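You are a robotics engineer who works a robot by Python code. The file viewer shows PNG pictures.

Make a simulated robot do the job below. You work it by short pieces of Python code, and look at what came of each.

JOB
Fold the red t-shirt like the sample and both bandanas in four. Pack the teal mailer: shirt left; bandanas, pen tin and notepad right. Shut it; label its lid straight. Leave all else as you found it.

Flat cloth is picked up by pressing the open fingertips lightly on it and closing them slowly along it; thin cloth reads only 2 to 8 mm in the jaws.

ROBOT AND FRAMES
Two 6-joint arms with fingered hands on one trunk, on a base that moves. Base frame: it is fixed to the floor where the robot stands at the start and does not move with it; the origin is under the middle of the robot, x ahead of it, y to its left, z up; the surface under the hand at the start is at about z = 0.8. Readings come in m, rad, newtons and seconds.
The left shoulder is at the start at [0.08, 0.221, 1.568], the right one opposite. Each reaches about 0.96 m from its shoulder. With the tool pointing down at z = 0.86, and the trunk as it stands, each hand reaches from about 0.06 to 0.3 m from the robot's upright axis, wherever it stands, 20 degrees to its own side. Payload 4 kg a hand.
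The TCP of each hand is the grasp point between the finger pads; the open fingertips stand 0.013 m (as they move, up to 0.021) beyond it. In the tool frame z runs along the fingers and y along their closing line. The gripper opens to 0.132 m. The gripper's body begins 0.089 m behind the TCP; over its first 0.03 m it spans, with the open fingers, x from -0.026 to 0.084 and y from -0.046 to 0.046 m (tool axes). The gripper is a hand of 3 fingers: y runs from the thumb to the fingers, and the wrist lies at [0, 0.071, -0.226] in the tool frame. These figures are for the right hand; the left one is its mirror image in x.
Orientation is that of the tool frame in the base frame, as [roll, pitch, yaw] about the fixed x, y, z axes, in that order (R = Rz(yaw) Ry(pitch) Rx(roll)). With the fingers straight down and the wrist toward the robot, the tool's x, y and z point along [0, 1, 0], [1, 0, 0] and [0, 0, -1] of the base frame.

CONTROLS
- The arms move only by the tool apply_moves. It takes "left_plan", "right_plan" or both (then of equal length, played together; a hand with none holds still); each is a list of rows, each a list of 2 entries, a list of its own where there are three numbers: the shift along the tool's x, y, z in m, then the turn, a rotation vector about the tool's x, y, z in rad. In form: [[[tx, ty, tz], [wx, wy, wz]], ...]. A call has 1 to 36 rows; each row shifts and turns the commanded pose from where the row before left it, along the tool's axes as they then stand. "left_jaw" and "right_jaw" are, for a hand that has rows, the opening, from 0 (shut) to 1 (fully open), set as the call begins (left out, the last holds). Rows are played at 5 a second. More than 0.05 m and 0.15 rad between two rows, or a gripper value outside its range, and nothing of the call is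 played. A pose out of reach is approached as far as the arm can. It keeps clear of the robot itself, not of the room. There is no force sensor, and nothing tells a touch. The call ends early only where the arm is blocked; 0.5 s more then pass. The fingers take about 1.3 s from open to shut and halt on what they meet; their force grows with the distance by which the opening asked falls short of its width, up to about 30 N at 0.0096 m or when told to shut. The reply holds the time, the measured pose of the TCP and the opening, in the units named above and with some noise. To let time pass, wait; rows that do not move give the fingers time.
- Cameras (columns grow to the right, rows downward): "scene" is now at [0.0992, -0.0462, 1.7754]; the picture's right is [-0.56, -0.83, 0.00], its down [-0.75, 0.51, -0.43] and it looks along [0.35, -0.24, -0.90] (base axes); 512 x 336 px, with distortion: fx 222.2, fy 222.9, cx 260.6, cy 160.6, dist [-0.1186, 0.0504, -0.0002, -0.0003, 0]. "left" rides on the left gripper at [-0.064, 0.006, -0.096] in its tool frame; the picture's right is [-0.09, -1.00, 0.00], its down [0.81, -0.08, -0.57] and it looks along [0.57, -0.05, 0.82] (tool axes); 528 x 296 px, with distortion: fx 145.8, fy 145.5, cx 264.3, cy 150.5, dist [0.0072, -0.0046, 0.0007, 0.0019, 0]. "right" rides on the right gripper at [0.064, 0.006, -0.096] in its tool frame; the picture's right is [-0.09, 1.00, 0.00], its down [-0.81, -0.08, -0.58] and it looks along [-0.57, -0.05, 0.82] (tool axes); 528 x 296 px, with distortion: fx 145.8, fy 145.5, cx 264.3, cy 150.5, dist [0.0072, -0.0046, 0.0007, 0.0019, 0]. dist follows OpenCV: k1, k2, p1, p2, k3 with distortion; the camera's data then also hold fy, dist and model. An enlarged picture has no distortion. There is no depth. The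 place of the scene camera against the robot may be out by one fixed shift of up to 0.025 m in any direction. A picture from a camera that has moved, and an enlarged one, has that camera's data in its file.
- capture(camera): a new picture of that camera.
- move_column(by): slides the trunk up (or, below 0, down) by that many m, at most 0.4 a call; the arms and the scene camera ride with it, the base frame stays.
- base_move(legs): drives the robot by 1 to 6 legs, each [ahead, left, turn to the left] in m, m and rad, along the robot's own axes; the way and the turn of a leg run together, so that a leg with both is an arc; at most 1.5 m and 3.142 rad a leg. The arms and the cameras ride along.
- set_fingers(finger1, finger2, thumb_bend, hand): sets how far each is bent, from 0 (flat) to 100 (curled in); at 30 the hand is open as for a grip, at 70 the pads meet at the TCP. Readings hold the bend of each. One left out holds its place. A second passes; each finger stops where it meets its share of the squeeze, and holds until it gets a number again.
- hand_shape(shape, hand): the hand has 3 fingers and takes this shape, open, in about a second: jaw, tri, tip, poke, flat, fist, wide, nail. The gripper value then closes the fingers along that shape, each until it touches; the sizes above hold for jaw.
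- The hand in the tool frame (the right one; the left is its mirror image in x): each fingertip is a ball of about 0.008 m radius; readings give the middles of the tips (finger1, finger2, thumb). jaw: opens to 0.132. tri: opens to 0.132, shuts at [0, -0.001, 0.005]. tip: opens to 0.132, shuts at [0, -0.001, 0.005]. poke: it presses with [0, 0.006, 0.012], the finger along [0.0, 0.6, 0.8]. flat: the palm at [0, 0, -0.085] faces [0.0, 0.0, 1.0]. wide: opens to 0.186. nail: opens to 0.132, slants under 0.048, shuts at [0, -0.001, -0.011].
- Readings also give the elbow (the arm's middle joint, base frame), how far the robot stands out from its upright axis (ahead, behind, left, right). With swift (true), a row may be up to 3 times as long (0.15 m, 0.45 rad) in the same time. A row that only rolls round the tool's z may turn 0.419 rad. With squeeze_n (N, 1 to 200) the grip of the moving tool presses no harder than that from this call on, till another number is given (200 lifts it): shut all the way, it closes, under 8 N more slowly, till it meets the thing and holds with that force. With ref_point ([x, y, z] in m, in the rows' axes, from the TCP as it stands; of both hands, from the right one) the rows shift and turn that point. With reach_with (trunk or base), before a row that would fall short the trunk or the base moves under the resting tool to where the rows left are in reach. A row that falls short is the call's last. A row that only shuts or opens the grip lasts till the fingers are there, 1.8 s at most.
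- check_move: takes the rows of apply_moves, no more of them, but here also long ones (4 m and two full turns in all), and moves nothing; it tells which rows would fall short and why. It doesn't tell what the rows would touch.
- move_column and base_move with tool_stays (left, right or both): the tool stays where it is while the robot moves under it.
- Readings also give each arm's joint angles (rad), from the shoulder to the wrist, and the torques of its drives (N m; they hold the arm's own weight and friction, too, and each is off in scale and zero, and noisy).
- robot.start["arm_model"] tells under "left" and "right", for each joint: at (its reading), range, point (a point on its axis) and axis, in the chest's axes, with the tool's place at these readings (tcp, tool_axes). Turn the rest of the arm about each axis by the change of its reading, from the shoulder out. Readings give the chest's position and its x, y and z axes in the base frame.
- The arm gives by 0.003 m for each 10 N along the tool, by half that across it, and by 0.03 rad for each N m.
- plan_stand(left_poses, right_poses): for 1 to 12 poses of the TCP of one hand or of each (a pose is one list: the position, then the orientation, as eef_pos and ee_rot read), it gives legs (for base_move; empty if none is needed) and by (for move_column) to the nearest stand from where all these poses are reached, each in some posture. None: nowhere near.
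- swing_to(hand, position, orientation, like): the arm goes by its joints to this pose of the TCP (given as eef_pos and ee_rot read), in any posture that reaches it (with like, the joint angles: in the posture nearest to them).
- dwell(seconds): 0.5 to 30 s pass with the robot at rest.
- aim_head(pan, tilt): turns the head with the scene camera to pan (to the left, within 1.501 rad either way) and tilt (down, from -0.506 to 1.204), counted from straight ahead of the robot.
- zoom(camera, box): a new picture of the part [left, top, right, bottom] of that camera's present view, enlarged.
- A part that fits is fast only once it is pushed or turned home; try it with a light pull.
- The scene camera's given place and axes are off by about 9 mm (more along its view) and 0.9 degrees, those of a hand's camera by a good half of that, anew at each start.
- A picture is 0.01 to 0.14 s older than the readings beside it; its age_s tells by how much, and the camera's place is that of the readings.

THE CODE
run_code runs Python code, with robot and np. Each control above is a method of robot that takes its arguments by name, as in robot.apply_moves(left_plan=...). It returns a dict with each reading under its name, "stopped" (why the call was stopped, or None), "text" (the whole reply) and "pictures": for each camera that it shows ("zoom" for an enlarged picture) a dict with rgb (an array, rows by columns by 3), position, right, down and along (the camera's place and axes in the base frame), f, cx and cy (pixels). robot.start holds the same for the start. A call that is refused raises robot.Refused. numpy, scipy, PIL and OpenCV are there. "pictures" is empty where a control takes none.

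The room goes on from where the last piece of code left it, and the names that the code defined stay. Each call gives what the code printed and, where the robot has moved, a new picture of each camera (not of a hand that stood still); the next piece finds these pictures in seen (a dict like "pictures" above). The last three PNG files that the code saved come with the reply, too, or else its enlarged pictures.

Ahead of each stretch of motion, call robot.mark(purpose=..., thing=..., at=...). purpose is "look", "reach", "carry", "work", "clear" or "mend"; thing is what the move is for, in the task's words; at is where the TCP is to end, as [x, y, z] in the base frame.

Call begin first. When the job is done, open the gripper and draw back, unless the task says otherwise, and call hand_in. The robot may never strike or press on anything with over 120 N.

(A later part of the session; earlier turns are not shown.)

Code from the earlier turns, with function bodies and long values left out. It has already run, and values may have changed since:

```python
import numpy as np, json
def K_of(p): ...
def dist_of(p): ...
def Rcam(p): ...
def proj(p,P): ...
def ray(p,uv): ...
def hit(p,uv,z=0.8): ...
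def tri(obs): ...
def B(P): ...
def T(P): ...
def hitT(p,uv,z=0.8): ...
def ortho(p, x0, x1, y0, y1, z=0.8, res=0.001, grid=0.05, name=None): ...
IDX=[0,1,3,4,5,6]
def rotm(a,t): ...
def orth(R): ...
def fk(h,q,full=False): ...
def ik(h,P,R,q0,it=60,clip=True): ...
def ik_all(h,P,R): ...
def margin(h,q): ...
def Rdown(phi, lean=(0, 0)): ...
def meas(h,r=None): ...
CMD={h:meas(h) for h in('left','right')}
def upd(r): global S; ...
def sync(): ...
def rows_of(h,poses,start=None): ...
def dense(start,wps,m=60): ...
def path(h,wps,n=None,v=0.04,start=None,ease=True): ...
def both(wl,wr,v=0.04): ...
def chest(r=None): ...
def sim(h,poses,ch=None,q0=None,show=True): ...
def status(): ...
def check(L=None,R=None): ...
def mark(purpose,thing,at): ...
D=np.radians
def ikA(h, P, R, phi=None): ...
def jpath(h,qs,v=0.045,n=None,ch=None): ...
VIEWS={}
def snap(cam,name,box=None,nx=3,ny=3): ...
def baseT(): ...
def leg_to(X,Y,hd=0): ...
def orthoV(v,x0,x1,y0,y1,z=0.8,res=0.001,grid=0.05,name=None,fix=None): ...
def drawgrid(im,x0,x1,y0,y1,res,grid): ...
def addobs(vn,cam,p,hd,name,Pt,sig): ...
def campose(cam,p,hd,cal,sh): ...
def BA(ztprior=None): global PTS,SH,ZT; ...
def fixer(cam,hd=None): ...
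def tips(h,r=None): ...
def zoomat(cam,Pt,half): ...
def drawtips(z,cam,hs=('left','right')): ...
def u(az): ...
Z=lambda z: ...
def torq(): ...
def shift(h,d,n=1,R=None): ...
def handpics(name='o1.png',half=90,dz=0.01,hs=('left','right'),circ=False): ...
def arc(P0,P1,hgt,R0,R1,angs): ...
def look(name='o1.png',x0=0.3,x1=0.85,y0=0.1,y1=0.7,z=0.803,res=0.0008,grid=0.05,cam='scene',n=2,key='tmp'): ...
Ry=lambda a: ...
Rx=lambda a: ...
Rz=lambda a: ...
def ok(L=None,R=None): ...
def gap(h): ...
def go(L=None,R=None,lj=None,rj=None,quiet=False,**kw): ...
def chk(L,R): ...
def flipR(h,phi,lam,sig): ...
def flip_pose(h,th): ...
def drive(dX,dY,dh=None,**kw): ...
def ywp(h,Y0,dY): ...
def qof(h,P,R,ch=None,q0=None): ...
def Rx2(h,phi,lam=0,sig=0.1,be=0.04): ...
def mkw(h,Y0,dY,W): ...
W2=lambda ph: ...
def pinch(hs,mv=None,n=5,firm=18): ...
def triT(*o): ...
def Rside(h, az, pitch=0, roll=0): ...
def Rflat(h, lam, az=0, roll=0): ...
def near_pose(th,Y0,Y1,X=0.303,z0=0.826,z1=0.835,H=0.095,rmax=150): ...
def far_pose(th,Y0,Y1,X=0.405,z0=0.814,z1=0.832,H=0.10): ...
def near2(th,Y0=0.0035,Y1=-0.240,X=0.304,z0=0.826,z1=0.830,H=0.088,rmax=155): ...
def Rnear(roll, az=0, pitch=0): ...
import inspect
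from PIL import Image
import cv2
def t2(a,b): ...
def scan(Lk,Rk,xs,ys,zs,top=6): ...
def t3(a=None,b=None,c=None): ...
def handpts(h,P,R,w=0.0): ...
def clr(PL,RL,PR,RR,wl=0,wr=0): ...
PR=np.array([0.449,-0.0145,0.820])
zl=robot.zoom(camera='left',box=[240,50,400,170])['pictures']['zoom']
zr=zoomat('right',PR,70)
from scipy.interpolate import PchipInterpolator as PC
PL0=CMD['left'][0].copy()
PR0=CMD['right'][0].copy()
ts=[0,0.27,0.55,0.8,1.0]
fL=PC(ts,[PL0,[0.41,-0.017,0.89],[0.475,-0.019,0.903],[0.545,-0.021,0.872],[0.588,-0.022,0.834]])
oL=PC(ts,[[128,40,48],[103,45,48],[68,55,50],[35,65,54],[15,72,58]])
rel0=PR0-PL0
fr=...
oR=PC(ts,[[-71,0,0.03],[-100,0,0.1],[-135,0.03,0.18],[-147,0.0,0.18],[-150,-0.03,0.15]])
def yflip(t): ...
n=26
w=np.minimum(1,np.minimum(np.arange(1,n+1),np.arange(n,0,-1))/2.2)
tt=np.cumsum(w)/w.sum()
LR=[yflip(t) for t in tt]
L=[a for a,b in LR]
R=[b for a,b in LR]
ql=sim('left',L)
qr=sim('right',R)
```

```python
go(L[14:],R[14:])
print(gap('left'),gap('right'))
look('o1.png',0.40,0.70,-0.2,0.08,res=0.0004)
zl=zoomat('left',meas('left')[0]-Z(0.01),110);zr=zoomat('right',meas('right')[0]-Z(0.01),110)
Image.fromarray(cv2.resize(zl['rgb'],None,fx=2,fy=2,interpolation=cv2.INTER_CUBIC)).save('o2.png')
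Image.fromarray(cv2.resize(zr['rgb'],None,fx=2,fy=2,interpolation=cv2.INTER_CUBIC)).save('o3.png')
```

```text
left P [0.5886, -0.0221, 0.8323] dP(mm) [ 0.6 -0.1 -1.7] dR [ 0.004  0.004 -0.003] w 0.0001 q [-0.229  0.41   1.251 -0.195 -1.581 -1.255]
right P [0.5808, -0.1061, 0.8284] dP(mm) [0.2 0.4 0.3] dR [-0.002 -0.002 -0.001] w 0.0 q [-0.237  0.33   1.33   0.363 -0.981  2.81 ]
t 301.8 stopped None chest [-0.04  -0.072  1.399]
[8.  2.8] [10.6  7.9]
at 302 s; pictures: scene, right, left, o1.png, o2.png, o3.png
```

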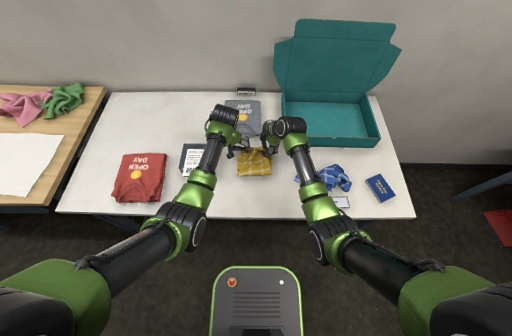

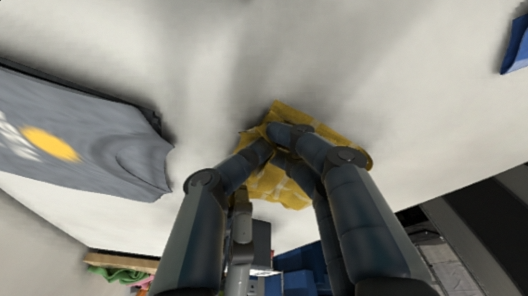

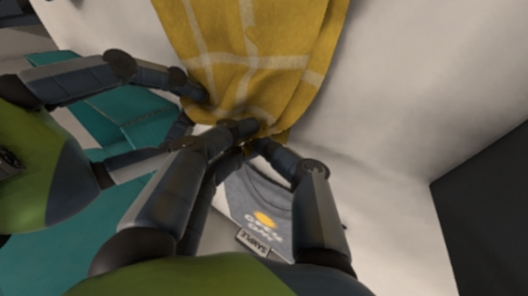

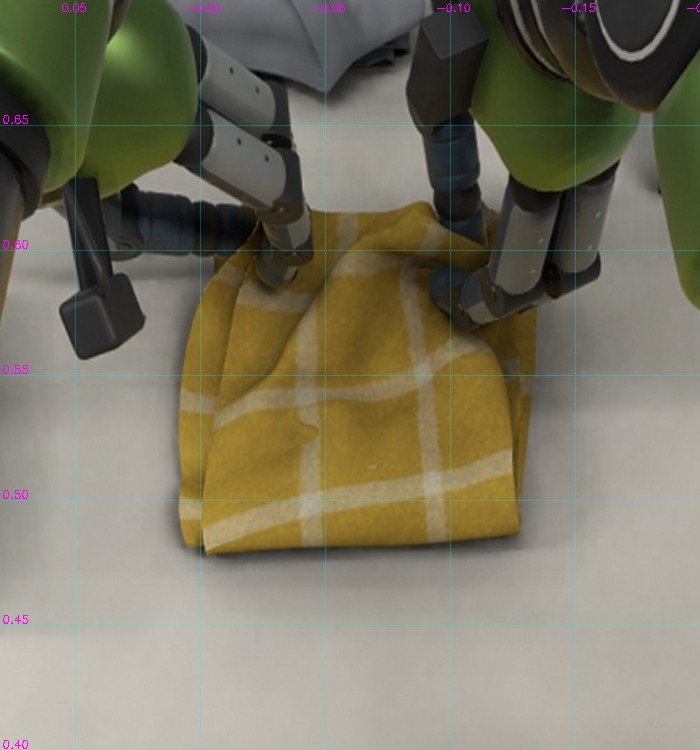

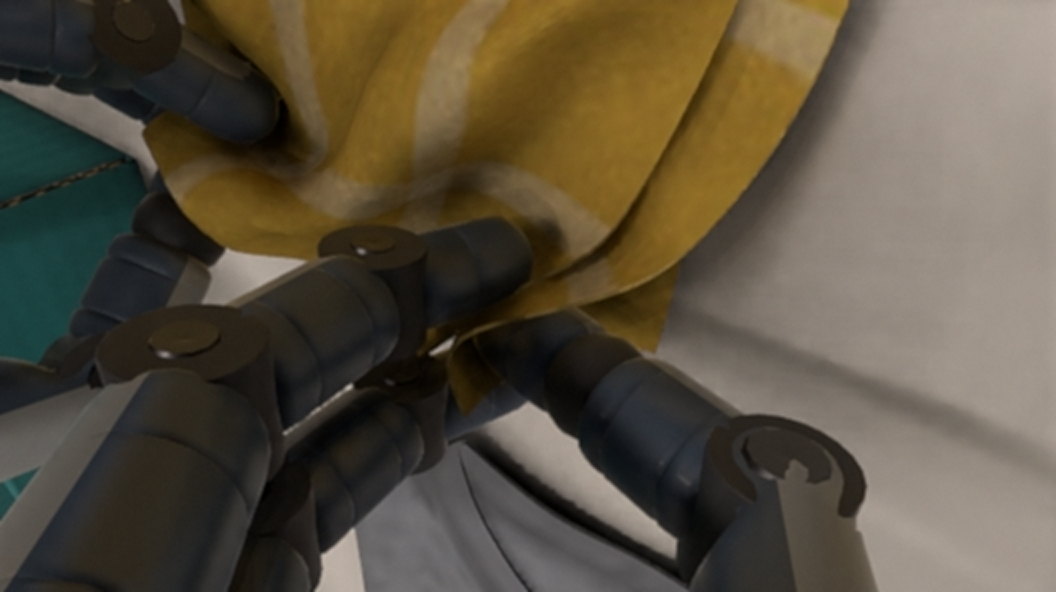

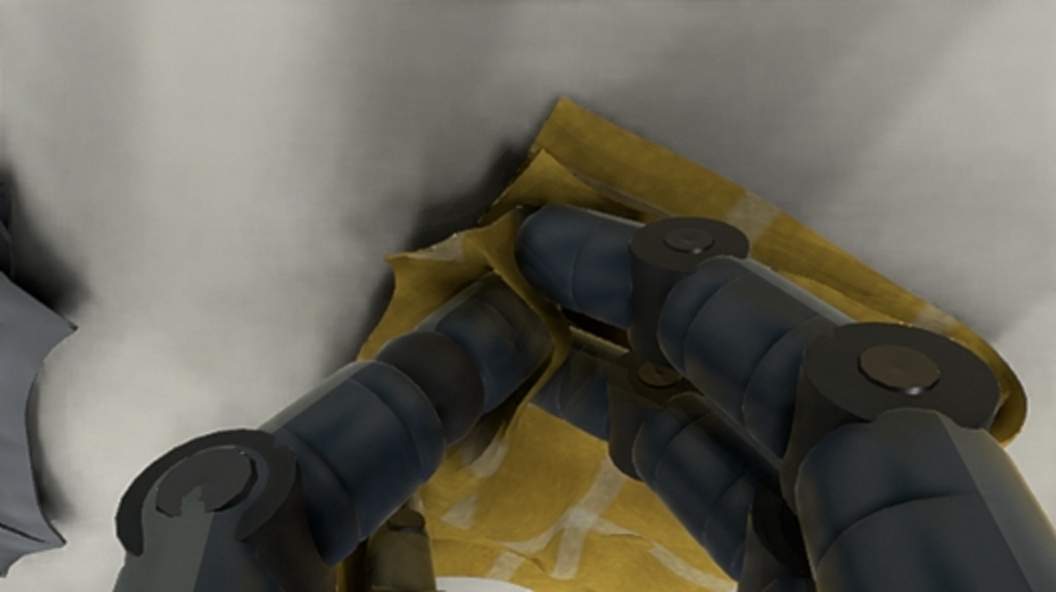

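```python
go(shift('left',[-0.001,0.005,-0.005],3),shift('right',[-0.001,-0.006,-0.003],3),quiet=True)
mark('clear','yellow bandana',CMD['left'][0]+[0.02,0.03,0.06])
go(shift('left',[0,0.001,0.001],2),shift('right',[0.004,0,0],2),lj=0.022/0.132,rj=0.022/0.132,quiet=True)
print(gap('left'),gap('right'))
PL,RL=CMD['left'];PRr,RR=CMD['right']
L,R=both([(PL+[0.02,0.018,0.0],RL),(PL+[0.028,0.028,0.02],RL),(PL+[0.03,0.035,0.06],RL)],[(PRr+[0.026,-0.004,0.0],RR),(PRr+[0.036,-0.008,0.02],RR),(PRr+[0.036,-0.015,0.06],RR)],v=0.012)
if ok(L,R):go(L,R)
look('o1.png',0.40,0.70,-0.2,0.08,res=0.0004)
handpics('o2.png',half=130,dz=0.07)
```

```text
[40.9 41.2] [40.7 41.5]
left P [0.6182, 0.0176, 0.8913] dP(mm) [ 1.2 -1.4  1.3] dR [ 0.004  0.004 -0.001] w 0.0224 q [-0.145  0.48   1.309 -0.188 -1.691 -1.36 ]
right P [0.6218, -0.1267, 0.8853] dP(mm) [2.2 0.8 0.2] dR [-0.001 -0.001  0.001] w 0.0227 q [-0.182  0.436  1.337  0.377 -1.107  2.8  ]
t 307.1 stopped None chest [-0.04  -0.072  1.399]
at 307 s; pictures: scene, right, left, o1.png, o2.png
```

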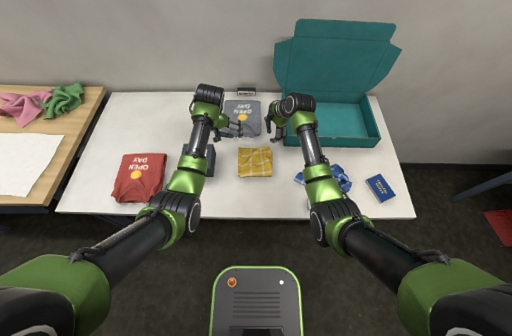

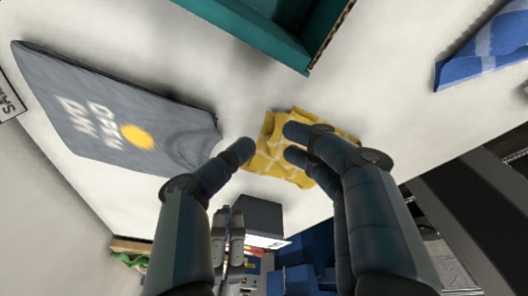

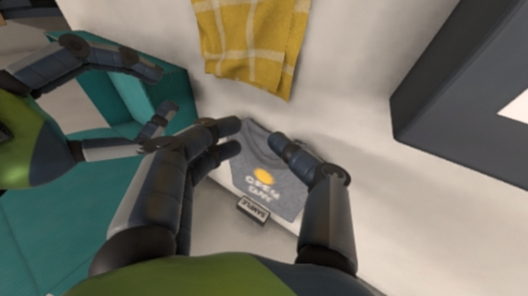

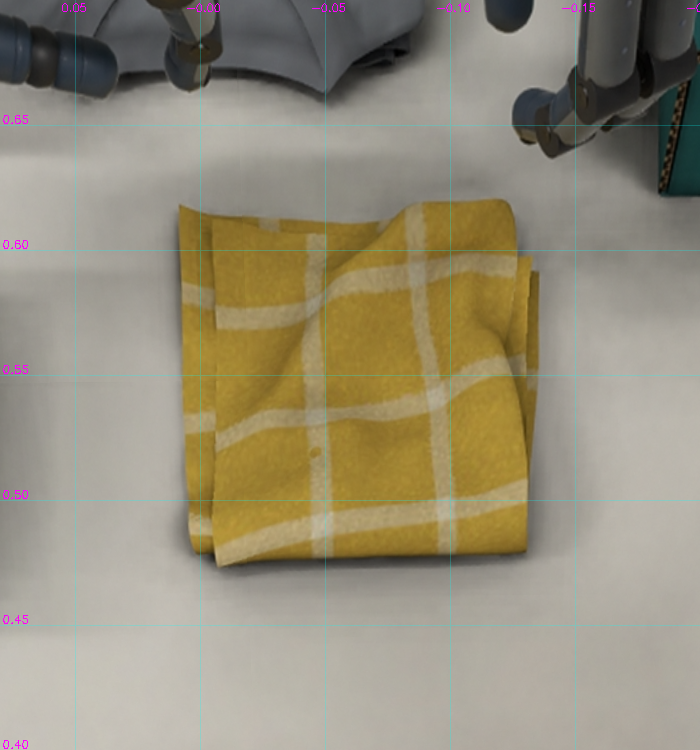

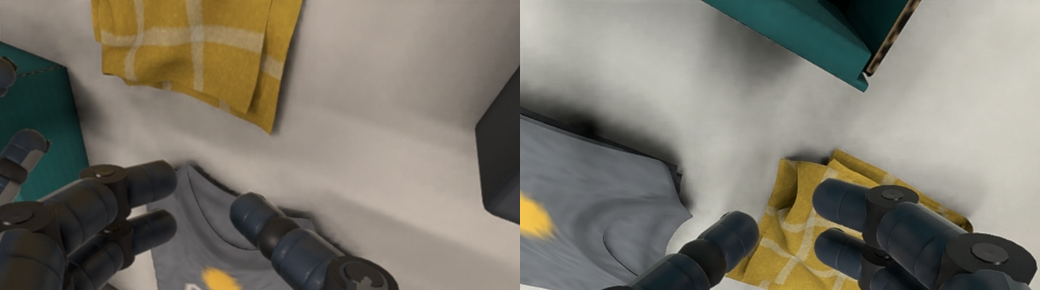

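```python
look('o1.png',0.33,0.63,-0.55,-0.15,z=0.81,res=0.0004)
zr=robot.zoom(camera='right',box=[400,0,528,130])['pictures']['zoom']
Image.fromarray(cv2.resize(zr['rgb'],None,fx=2,fy=2,interpolation=cv2.INTER_CUBIC)).save('o2.png')
import os;print([f for f in os.listdir('.') if f.endswith('png')])
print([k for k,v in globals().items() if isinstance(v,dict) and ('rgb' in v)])
try: print(list(V.keys()))
except Exception as e: print(e)
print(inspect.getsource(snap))
```

```text
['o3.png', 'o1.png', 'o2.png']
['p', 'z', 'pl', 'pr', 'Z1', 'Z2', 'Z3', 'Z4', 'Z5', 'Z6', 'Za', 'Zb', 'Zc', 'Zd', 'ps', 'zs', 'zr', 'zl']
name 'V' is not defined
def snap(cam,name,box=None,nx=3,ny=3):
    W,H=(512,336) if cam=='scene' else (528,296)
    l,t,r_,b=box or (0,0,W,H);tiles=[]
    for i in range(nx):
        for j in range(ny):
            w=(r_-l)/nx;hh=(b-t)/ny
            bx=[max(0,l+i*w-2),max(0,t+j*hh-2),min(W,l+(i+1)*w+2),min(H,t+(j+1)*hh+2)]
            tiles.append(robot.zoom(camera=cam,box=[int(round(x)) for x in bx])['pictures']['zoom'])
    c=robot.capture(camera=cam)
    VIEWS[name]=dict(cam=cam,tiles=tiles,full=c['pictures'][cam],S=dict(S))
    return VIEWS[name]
at 307 s; pictures: o1.png, o2.png
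```

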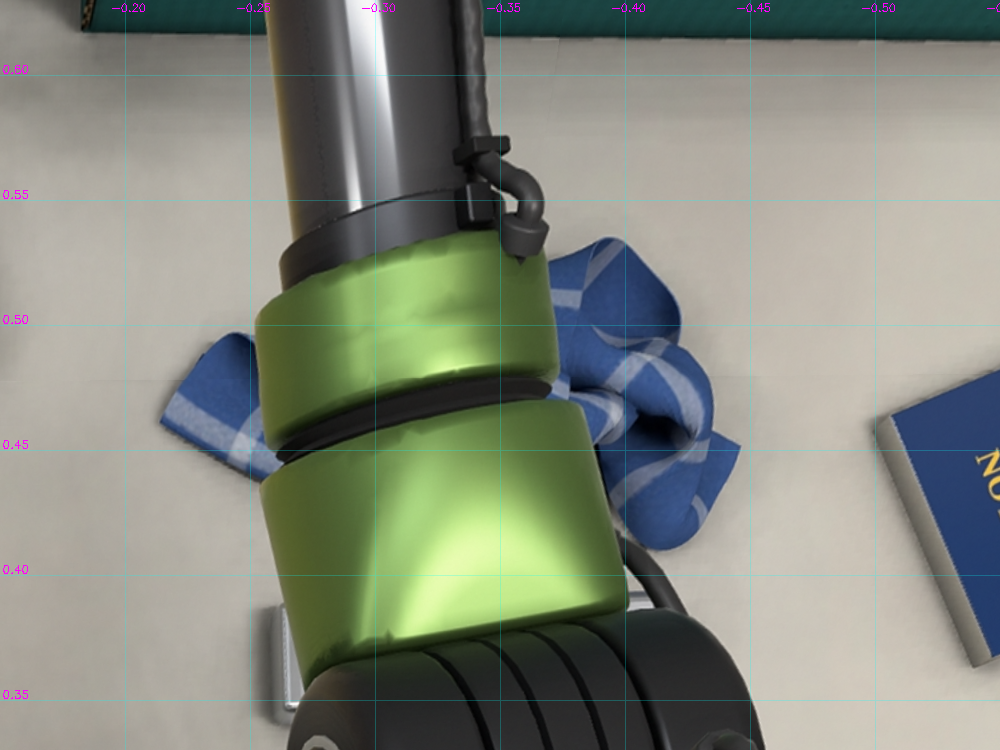

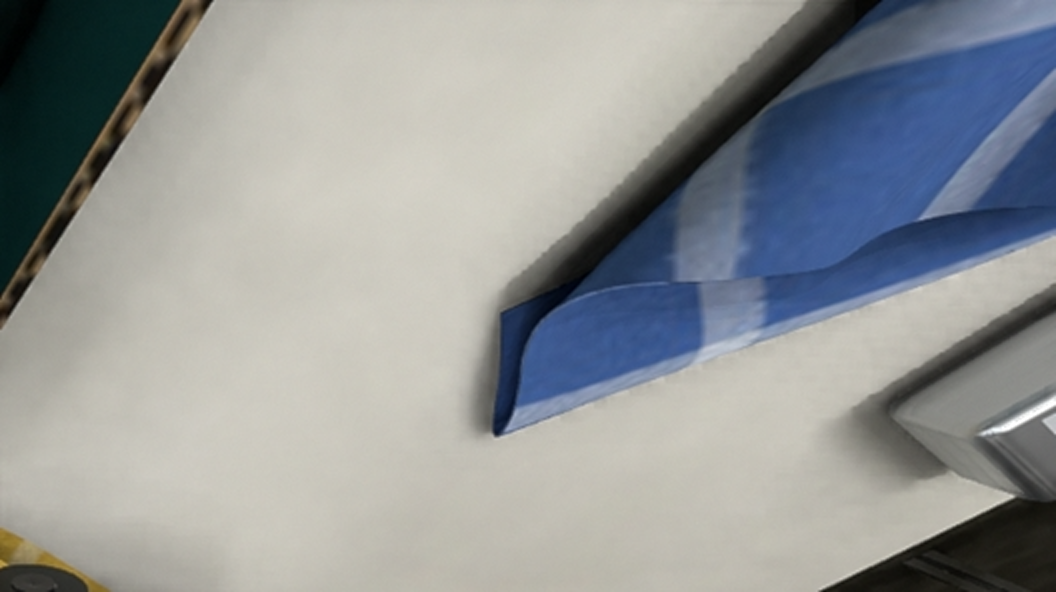

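```python
print({k:(v['cam'],np.round(T(np.array(v['full']['position'])),2)) for k,v in VIEWS.items()})
for nm in ['p','z','pl','pr','Z1','Z2','Z3','Z4','Z5','Z6','Za','Zb','Zc','Zd','ps']:
    v=globals()[nm]
    if isinstance(v,dict):print(nm,np.round(T(np.array(v['position'])),2),round(v['f']),v['rgb'].shape)
```

```text
{'s0': ('scene', array([0.1 , 0.02, 1.78])), 'r0': ('right', array([ 0.6 , -0.07,  1.25])), 'l0': ('left', array([0.16, 0.58, 1.25])), 's1': ('scene', array([0.17, 0.41, 1.64])), 'r1': ('right', array([0.52, 0.02, 1.11])), 'l1': ('left', array([0.52, 0.8 , 1.11])), 's2': ('scene', array([0.18, 0.41, 1.64])), 'r2': ('right', array([0.43, 0.58, 0.92])), 'l2': ('left', array([0.74, 0.65, 0.92])), 'tmp': ('scene', array([ 0.08, -0.07,  1.61]))}
p [0.11 0.02 1.78] 222 (336, 512, 3)
z [0.32 0.08 0.89] 392 (296, 528, 3)
pl [0.37 0.03 1.12] 146 (296, 528, 3)
pr [ 0.3  -0.26  1.09] 146 (296, 528, 3)
Z1 [-0.07 -0.11  1.61] 1109 (333, 512, 3)
Z2 [ 0.3  -0.26  1.09] 268 (296, 528, 3)
Z3 [ 0.33 -0.07  1.23] 630 (296, 528, 3)
Z4 [ 0.28 -0.07  1.04] 329 (296, 528, 3)
Z5 [0.41 0.03 1.08] 550 (296, 528, 3)
Z6 [-0.07 -0.05  1.67] 2354 (333, 512, 3)
Za [0.42 0.01 1.29] 406 (296, 528, 3)
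Zb [-0.07 -0.11  1.61] 1440 (333, 512, 3)
Zc [ 0.3  -0.26  1.09] 356 (296, 528, 3)
Zd [0.44 0.02 1.29] 856 (296, 528, 3)
ps [-0.07 -0.11  1.61] 222 (336, 512, 3)
at 307 s; pictures: none, as the robot has not moved
```

```python
a=orthoV(VIEWS['s0'],0.36,0.60,-0.52,-0.18,z=0.81,res=0.00034,name='o1.png')
a=orthoV(VIEWS['r0'],0.36,0.60,-0.52,-0.18,z=0.81,res=0.00034,name='o2.png')
```

```text
at 307 s; pictures: o1.png, o2.png
```

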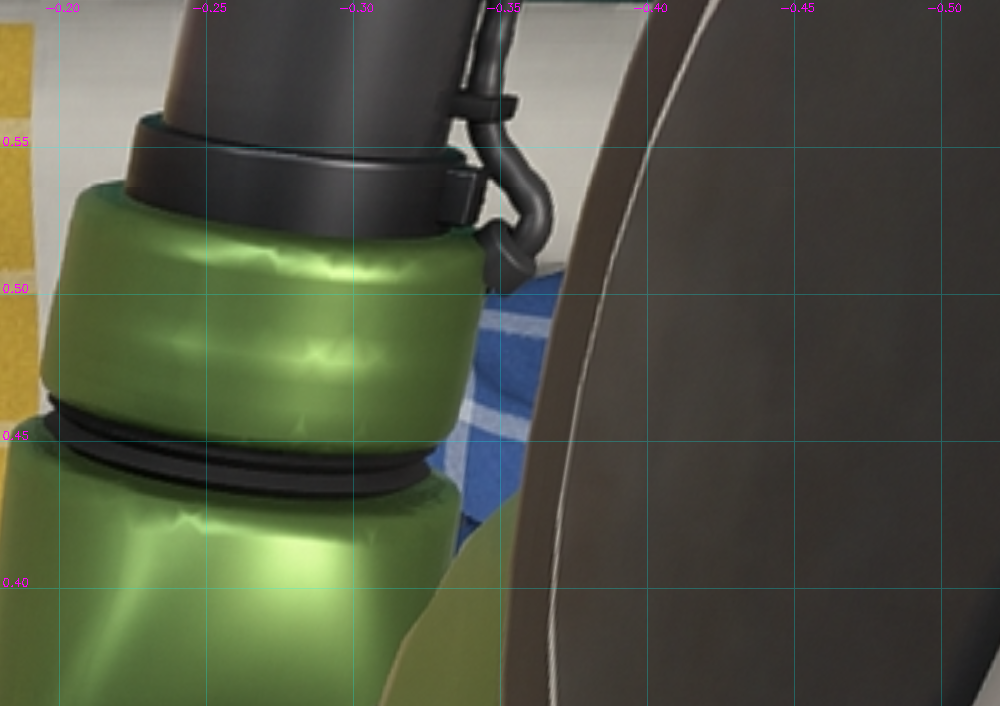

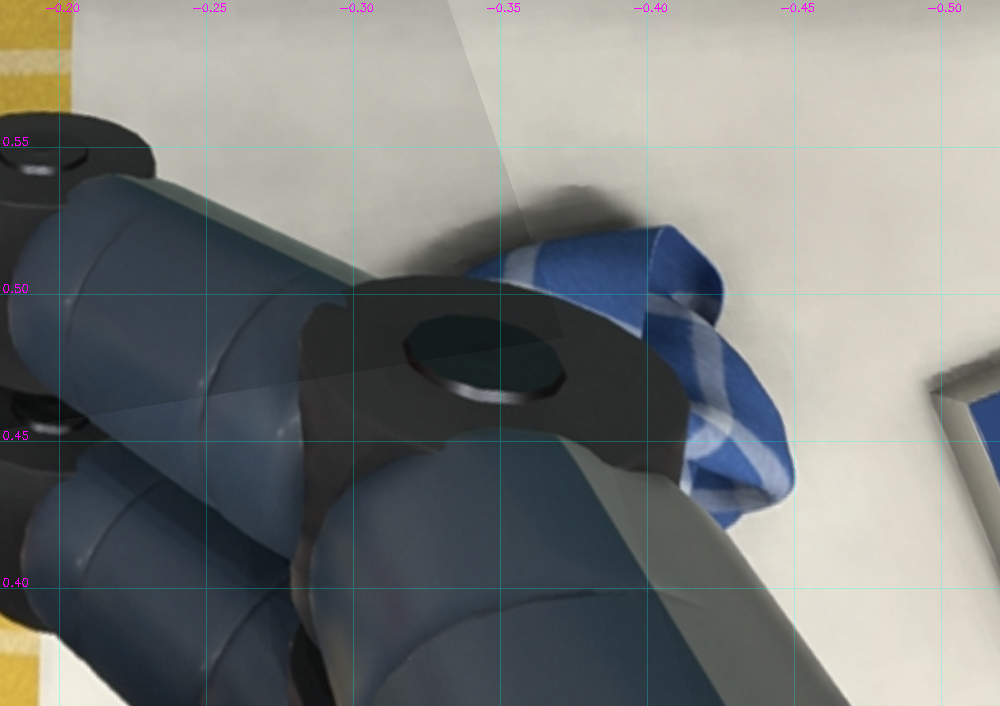

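```python
bx,by,_=baseT();print(bx,by)
dY=-0.33-by;dX=-0.06-bx
off=np.array([dX,dY,0])
PLt=np.array([0.47,-0.175,0.915]);PRt=np.array([0.44,-0.50,0.915])
RLt=Rdown(D(20),(0.45,-0.25));RRt=Rdown(D(-50),(0.4,0.3))
mark('reach','blue bandana',PLt)
L,R=both([(np.array([0.57,0.04,0.935]),Rdown(D(-40),(0.35,-0.4))),(PLt-off,RLt)],[(np.array([0.55,-0.17,0.93]),Rdown(D(-100),(0.2,0.2))),(PRt-off,RRt)],v=0.04)
sim('left',L);sim('right',R)
print(min(clr(*a,*b,0.04,0.04)[0] for a,b in zip(L,R)))
if ok(L,R):
    go(L,R,lj=0.04/0.132,rj=0.04/0.132)
    drive(dX,dY)
    look('o1.png',0.36,0.60,-0.52,-0.18,z=0.81,res=0.00034)
```

```text
-0.044142606517753716 -0.07190744252035924
left n 14 err 0.1012 margin 0.00 q_end [ 0.037  0.131  1.864  0.541 -2.007  0.452]
right n 14 err 0.0236 margin 0.00 q_end [ 0.185  0.04   1.904  0.891 -2.007  0.903]
0.083
left hand would fall short: row 5, 6, 7, 8, 9, 10, 11, 12, 13 (row 5: joint 5 at its end (1 is at the shoulder); short by 0.011 m and 0.122 rad; the last pose is in reach with the trunk moved by 0.1 m; with reach_with the robot looks for a place from which the rows are in reach)
right hand would fall short: row 13, 14 (row 13: joint 5 at its end (1 is at the shoulder); short by 0.006 m and 0.035 rad; the last pose is in reach with the trunk moved by 0.05 m; with reach_with the robot looks for a place from which the rows are in reach)
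left fingertips at the last pose, as now bent (base frame): [[0.463, -0.223, 0.922], [0.47, -0.201, 0.913], [0.43, -0.205, 0.906]]
right fingertips at the last pose, as now bent (base frame): [[0.256, -0.475, 0.917], [0.235, -0.477, 0.906], [0.241, -0.437, 0.912]]
at 307 s; pictures: scene
```

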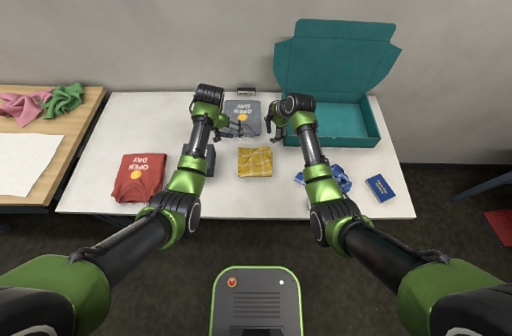

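```python
RLt=Rdown(D(15),(0.8,-0.3));RRt=Rdown(D(-50),(0.6,0.3))
PLt=np.array([0.47,-0.175,0.905]);PRt=np.array([0.45,-0.50,0.905])
L,R=both([(np.array([0.575,0.04,0.925]),Rdown(D(-35),(0.65,-0.5))),(PLt-off,RLt)],[(np.array([0.55,-0.17,0.92]),Rdown(D(-100),(0.3,0.2))),(PRt-off,RRt)],v=0.04)
sim('left',L);sim('right',R)
pr_=np.array([[x,y,0.872] for x in np.linspace(0.443,0.587,8) for y in np.linspace(0.10,0.222,7)])
def clr_pts(h,poses,pts,w=0):
    m=9
    for P_,R_ in poses:
        a,ra=handpts(h,np.array(P_),R_,w);m=min(m,(np.linalg.norm(a[:,None]-pts[None],axis=2)-ra[:,None]).min())
    return round(m,3)
print(min(clr(*a,*b,0.04,0.04)[0] for a,b in zip(L,R)),clr_pts('left',L,pr_,0.04))
if ok(L,R) and clr_pts('left',L,pr_,0.04)>0.015:
    go(L,R,lj=0.04/0.132,rj=0.04/0.132)
    drive(dX,dY)
    look('o1.png',0.36,0.60,-0.52,-0.18,z=0.81,res=0.00034)
```

```text
left n 15 err 0.0000 margin 0.13 q_end [ 0.051 -0.086  1.988  0.463 -1.802  0.172]
right n 15 err 0.0000 margin 0.12 q_end [ 0.198 -0.056  1.94   0.851 -1.885  0.715]
0.082 0.02
left P [0.4872, 0.0823, 0.9066] dP(mm) [ 1.3 -0.8  1.6] dR [ 0.005 -0.001 -0.   ] w 0.0396 q [ 0.051 -0.087  1.995  0.461 -1.803  0.171]
right P [0.4651, -0.2415, 0.9047] dP(mm) [-0.7  0.4 -0.3] dR [-0.002  0.003 -0.001] w 0.0404 q [ 0.19  -0.059  1.95   0.85  -1.883  0.724]
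t 310.6 stopped None chest [-0.042 -0.073  1.399]
base [-0.063 -0.329 -0.002] None
at 313 s; pictures: scene, right, left, o1.png
```

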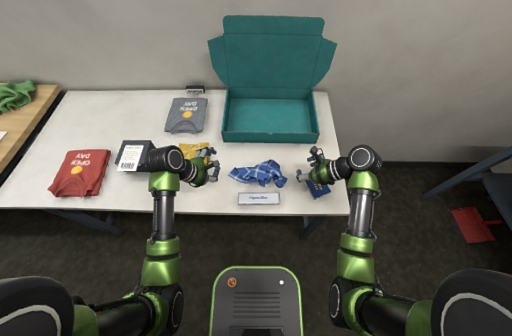

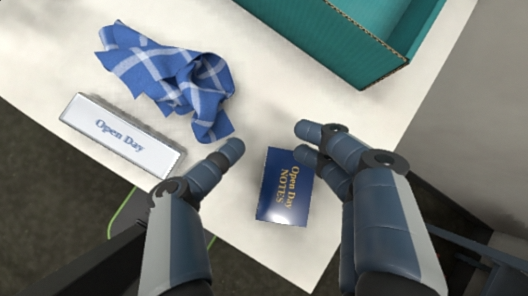

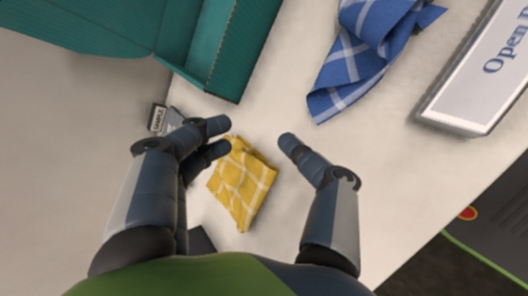

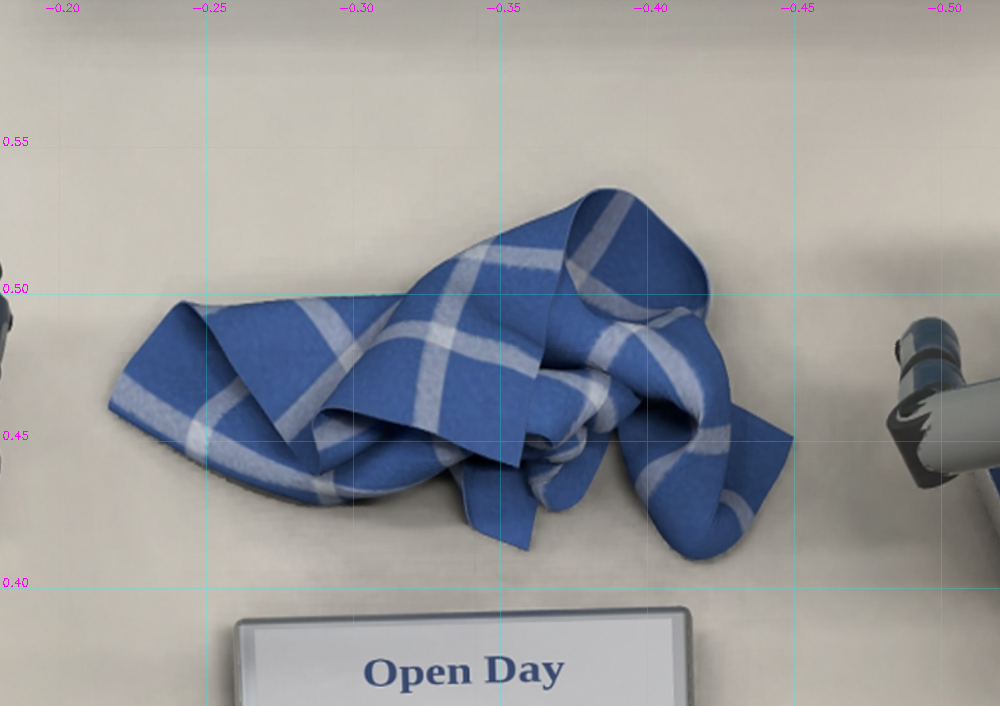

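```python
zs=zoomat('scene',np.array([0.46,-0.37,0.81]),32)
zr=zoomat('right',np.array([0.46,-0.38,0.81]),85)
zl=robot.zoom(camera='left',box=[290,0,490,130])['pictures']['zoom']
for z,n in ((zs,'o1.png'),(zr,'o2.png'),(zl,'o3.png')):
    Image.fromarray(cv2.resize(z['rgb'],None,fx=2,fy=2,interpolation=cv2.INTER_CUBIC)).save(n)
```

```text
at 313 s; pictures: o1.png, o2.png, o3.png
```

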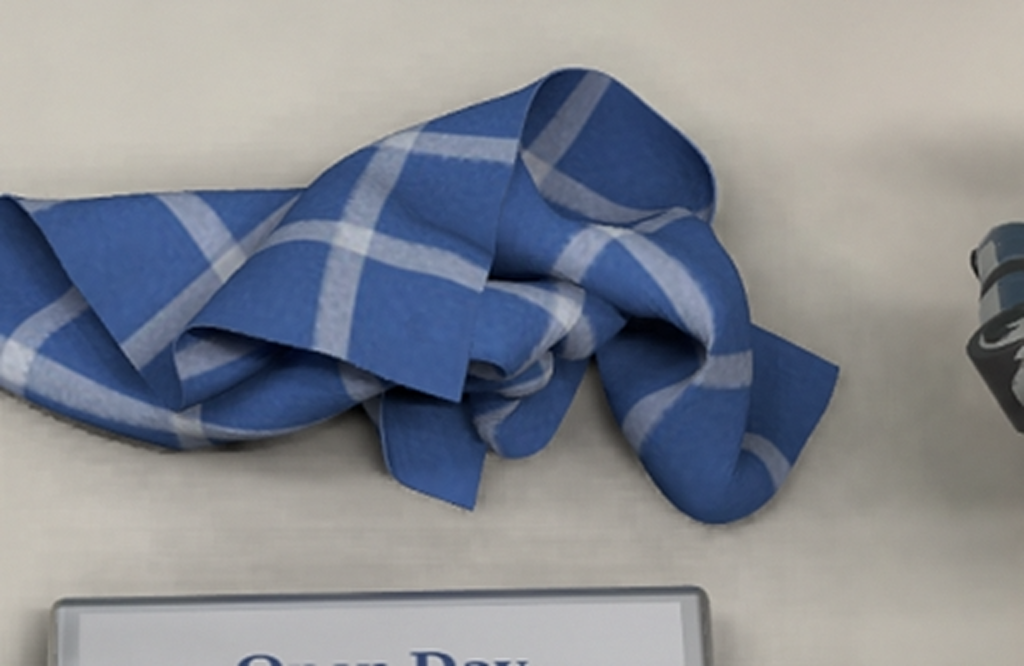

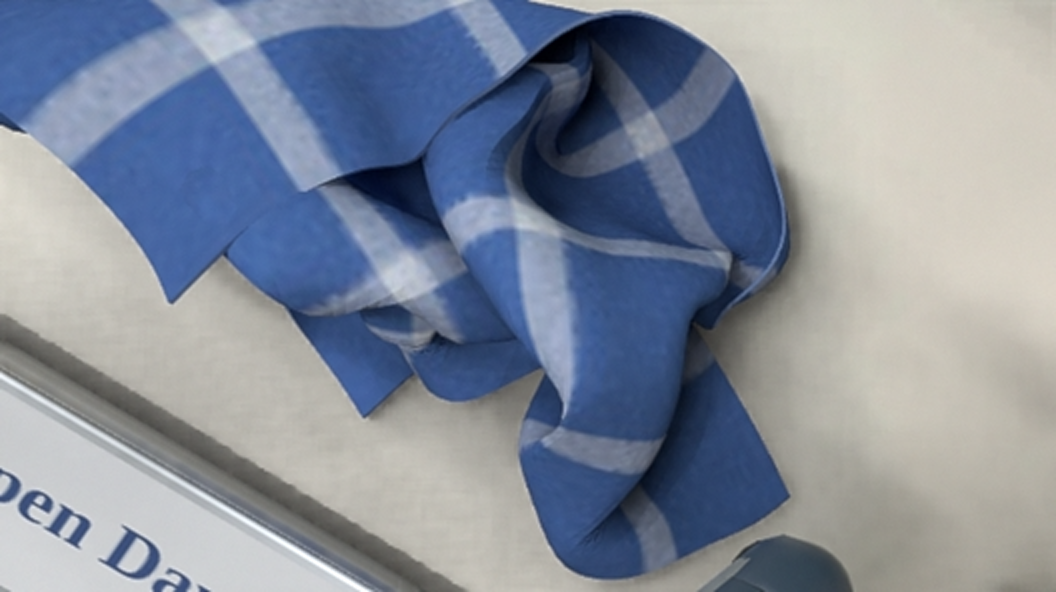

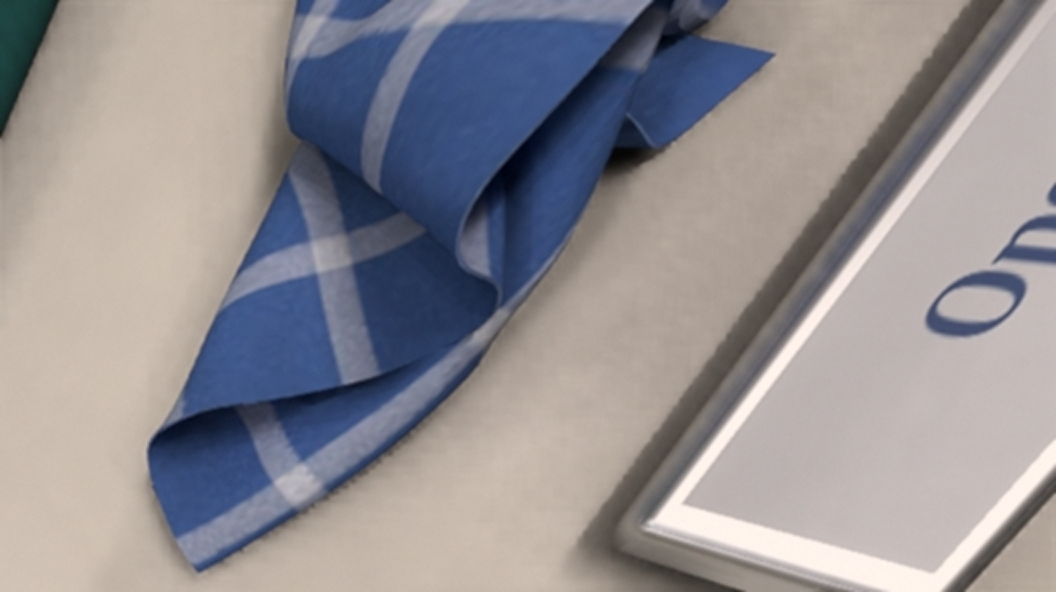

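```python
K1=t3((460,401),(170,303))
a1=t3((335,355),(45,142));a2=t3((485,280),(320,185));xx=t3((350,237),(215,35))
K3=t3((838,368),(789,497));K2=t3((473,510),(365,416),(775,55))
b1=t3((785,478),(660,565));hp=t3((735,370),(645,455))
lo=t3((565,310),(405,275))
```

```text
[ 0.42  -0.355  0.856] [array([-0.4, -0.6]), array([0.2, 1. ])]
[ 0.431 -0.326  0.859] [array([-1. , -2.2]), array([0.7, 3.6])]
[ 0.452 -0.361  0.854] [array([0. , 0.1]), array([-0. , -0.1])]
[ 0.465 -0.33   0.852] [array([-0. , -0.1]), array([0. , 0.1])]
[ 0.455 -0.451  0.801] [array([-0.5, -0.4]), array([0.2, 0.7])]
[ 0.417 -0.359  0.8  ] [array([-1.6, -0.9]), array([1.4, 0.6]), array([ 2.3, -1.1])]
[ 0.425 -0.435  0.803] [array([-1.1, -0.9]), array([0.5, 1.4])]
[ 0.445 -0.423  0.821] [array([0.5, 0.6]), array([-0.2, -0.9])]
[ 0.447 -0.38   0.85 ] [array([-0.4, -0.8]), array([0.2, 1.2])]
at 313 s; pictures: none, as the robot has not moved
```

```python
RK=Rflat('right',50,30,0);PK=np.array([0.4395,-0.3438,0.857])
W1=PK-0.04*u(30)+Z(0.010)
mark('reach','blue bandana, top corner',PK)
R=path('right',[(np.array([0.405,-0.42,0.90]),Rflat('right',48,25,18)),(W1,RK)],v=0.03)
sim('right',R+[(PK,RK)])
tin_=np.array([[x,y,0.822] for x in np.linspace(0.343,0.39,6) for y in np.linspace(-0.262,-0.425,17)])
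print(clr_pts('right',R+[(PK,RK)],tin_,0.036))
if ok(None,R):
    go(None,R,rj=0.036/0.132)
    zr=zoomat('right',PK,100);Image.fromarray(cv2.resize(zr['rgb'],None,fx=2,fy=2,interpolation=cv2.INTER_CUBIC)).save('o1.png')
    print(proj(fixer('right')(zr),B(np.array([K1,a1,a2])))*2)
```

```text
right n 16 err 0.0000 margin 0.09 q_end [-0.423 -0.098  1.878  0.018 -1.607 -0.097]
0.008
left P [0.47, -0.1739, 0.9069] dP(mm) [1.3 0.8 2.2] dR [-0.001 -0.     0.001] w 0.0396 q [ 0.052 -0.087  1.995  0.461 -1.806  0.169]
right P [0.4031, -0.3634, 0.8661] dP(mm) [-1.8  0.4 -0.9] dR [-0.002  0.001  0.004] w 0.0349 q [-0.422 -0.215  2.018  0.016 -1.63  -0.101]
t 316.3 stopped None chest [-0.06  -0.329  1.398]
[[458.515 349.316]
 [549.926 193.558]
 [529.366 386.135]]
at 316 s; pictures: scene, right, o1.png
```

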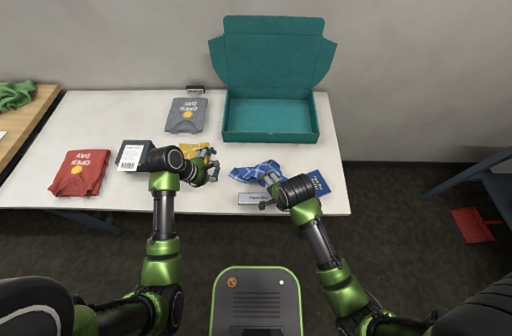

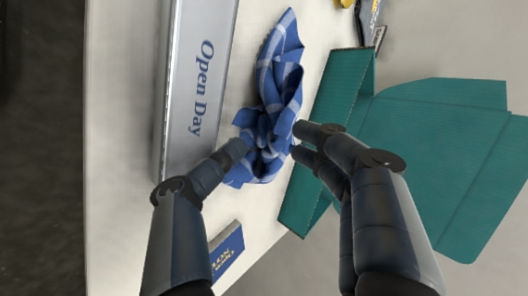

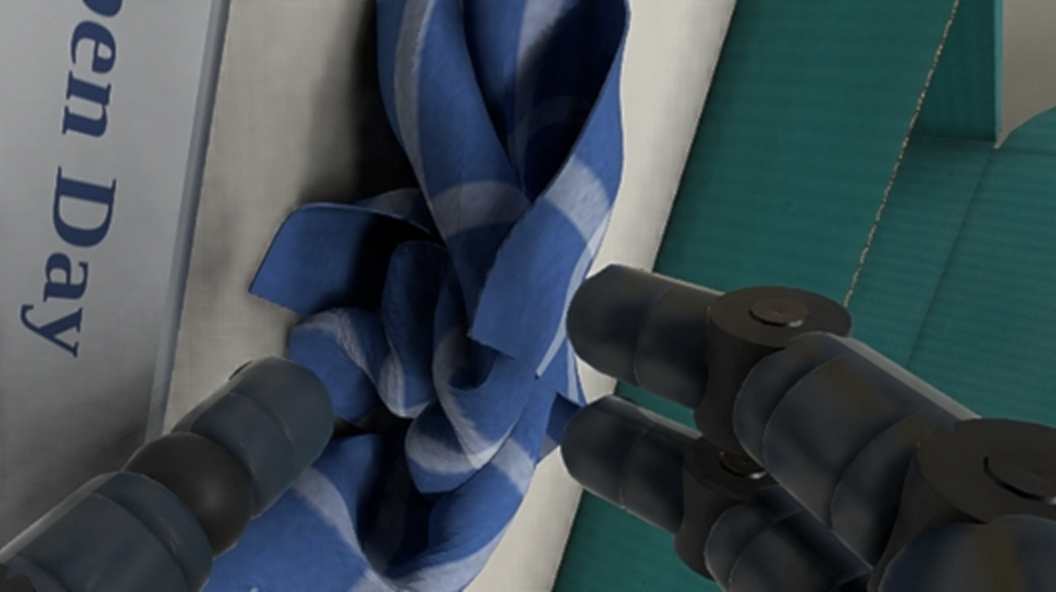

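```python
PK=np.array([0.42,-0.3545,0.0])+0.0205*u(30)+Z(0.862)
R=path('right',[(PK-0.02*u(30)-Z(0.001),RK),(PK,RK)],v=0.012)
go(None,R,rj=0.025/0.132,quiet=True)
z1=zoomat('right',PK,100)
pinch(['right'],n=3,firm=25)
z2=zoomat('right',PK,100)
Image.fromarray(cv2.resize(z1['rgb'],None,fx=2,fy=2,interpolation=cv2.INTER_CUBIC)).save('o1.png')
Image.fromarray(cv2.resize(z2['rgb'],None,fx=2,fy=2,interpolation=cv2.INTER_CUBIC)).save('o2.png')
```

```text
slow [array([11.1, 11.6])]
firm [array([ 7.1, 10.1])]
at 320 s; pictures: scene, right, o1.png, o2.png
```

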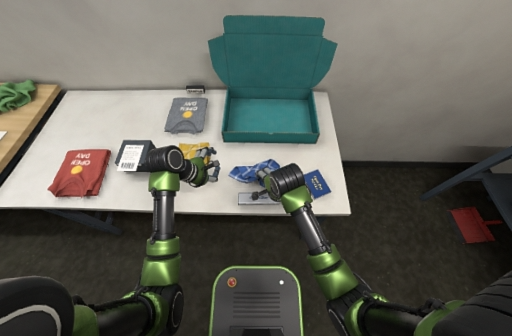

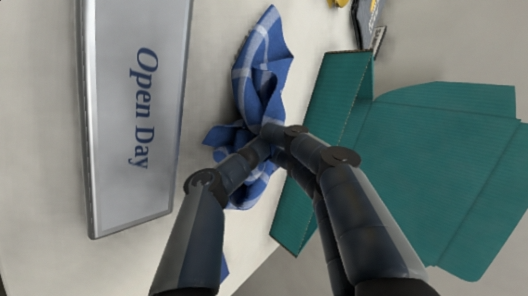

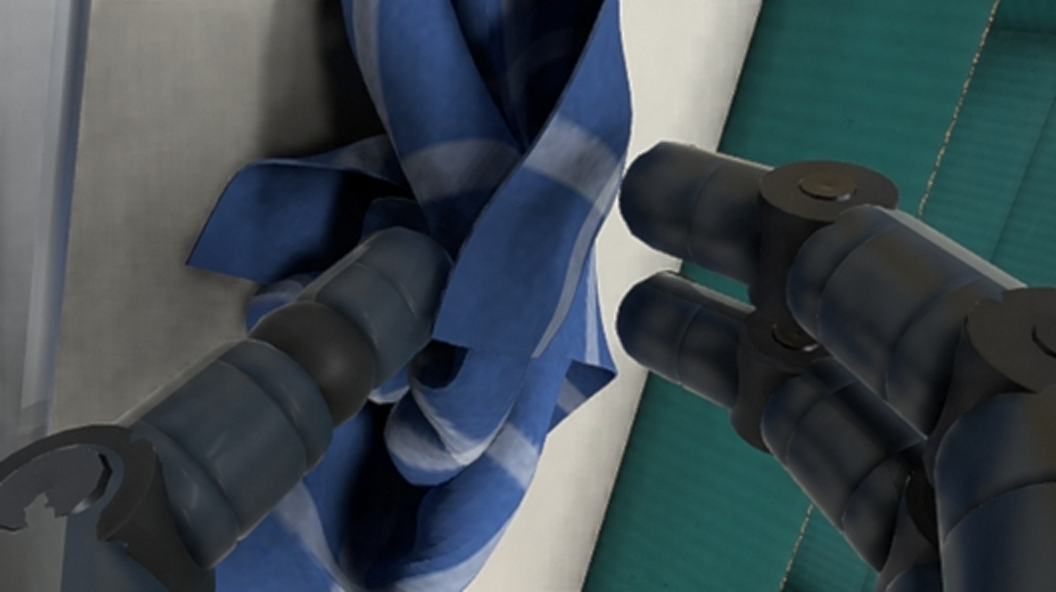

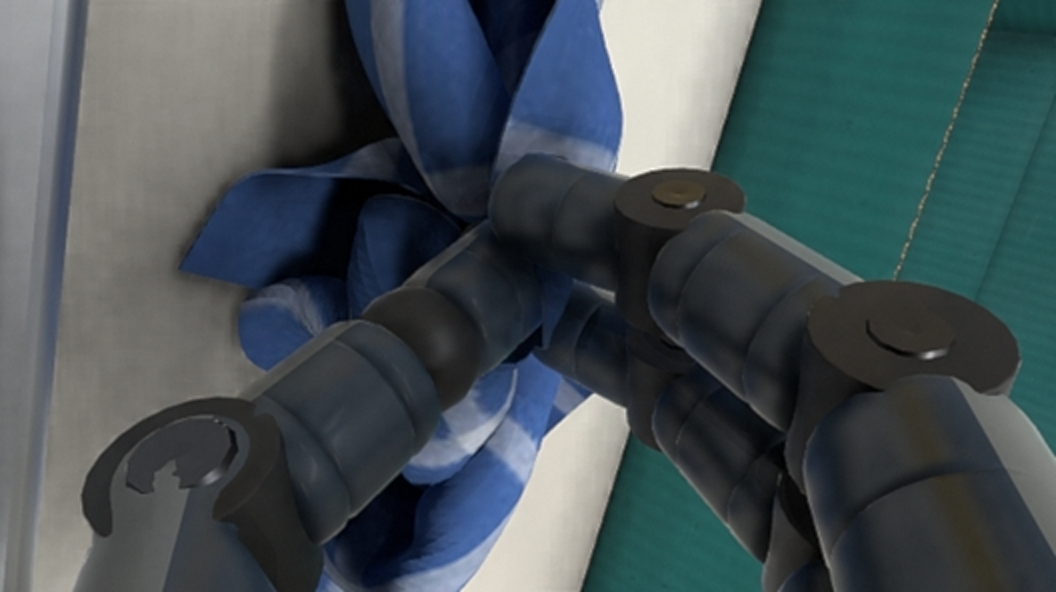

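```python
Ptop=np.array([0.50,-0.36,1.16])
for lam in (50,60,70):print(lam,qof('right',Ptop,Rflat('right',lam,28,8)).round(2))
mark('work','blue bandana, shake out',Ptop)
R=path('right',[(PK+[0.02,-0.004,0.08],Rflat('right',54,30,2)),(Ptop,Rflat('right',66,28,8))],v=0.02)
sim('right',R)
if ok(None,R):
    go(None,R);upd(robot.dwell(seconds=1.0));print(gap('right'))
    zs=zoomat('scene',np.array([0.5,-0.35,0.97]),70)
    Image.fromarray(cv2.resize(zs['rgb'],None,fx=2,fy=2,interpolation=cv2.INTER_CUBIC)).save('o1.png')
```

```text
50 [-0.31  0.45  2.19  0.2  -2.47  0.08]
60 [-0.29  0.33  2.29  0.21 -2.27  0.05]
70 [-0.27  0.2   2.35  0.22 -2.04  0.02]
right n 17 err 0.0528 margin 0.00 q_end [-0.278  0.255  2.333  0.218 -2.007  0.036]
right hand would fall short: row 13, 14, 15, 16 (row 13: joint 5 at its end (1 is at the shoulder); short by 0.009 m and 0.0 rad; the last pose is in reach with the trunk moved by 0.05 m; with reach_with the robot looks for a place from which the rows are in reach)
right fingertips at the last pose, as now bent (base frame): [[0.218, -0.566, 1.161], [0.216, -0.59, 1.159], [0.213, -0.576, 1.153]]
at 320 s; pictures: scene
```

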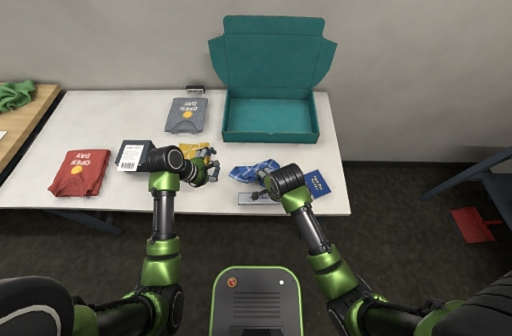

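```python
Ptop=np.array([0.51,-0.36,1.15])
for lam,ro in ((72,20),(78,10),(75,25)):print(lam,ro,qof('right',Ptop,Rflat('right',lam,28,ro)).round(2))
R=path('right',[(PK+[0.02,-0.004,0.08],Rflat('right',57,30,4)),(Ptop,Rflat('right',76,28,15))],v=0.02)
sim('right',R)
if ok(None,R):
    go(None,R);upd(robot.dwell(seconds=1.0));print(gap('right'))
    zs=zoomat('scene',np.array([0.5,-0.35,0.97]),70)
    Image.fromarray(cv2.resize(zs['rgb'],None,fx=2,fy=2,interpolation=cv2.INTER_CUBIC)).save('o1.png')
```

```text
72 20 [-0.22  0.17  2.31  0.39 -1.93  0.18]
78 10 [-0.25  0.1   2.33  0.27 -1.79 -0.  ]
75 25 [-0.2   0.13  2.31  0.46 -1.84  0.23]
right n 17 err 0.0000 margin 0.17 q_end [-0.231  0.127  2.322  0.331 -1.841  0.08 ]
left P [0.47, -0.1739, 0.9069] dP(mm) [1.3 0.8 2.2] dR [-0.001 -0.     0.001] w 0.0396 q [ 0.052 -0.089  1.997  0.461 -1.806  0.169]
right P [0.5101, -0.3569, 1.1495] dP(mm) [ 0.1  3.1 -0.5] dR [-0.001  0.002  0.005] w 0.0002 q [-0.246  0.12   2.334  0.325 -1.845  0.087]
t 324.1 stopped None chest [-0.059 -0.329  1.398]
[ 6.9 10.1]
at 325 s; pictures: scene, right, o1.png
```

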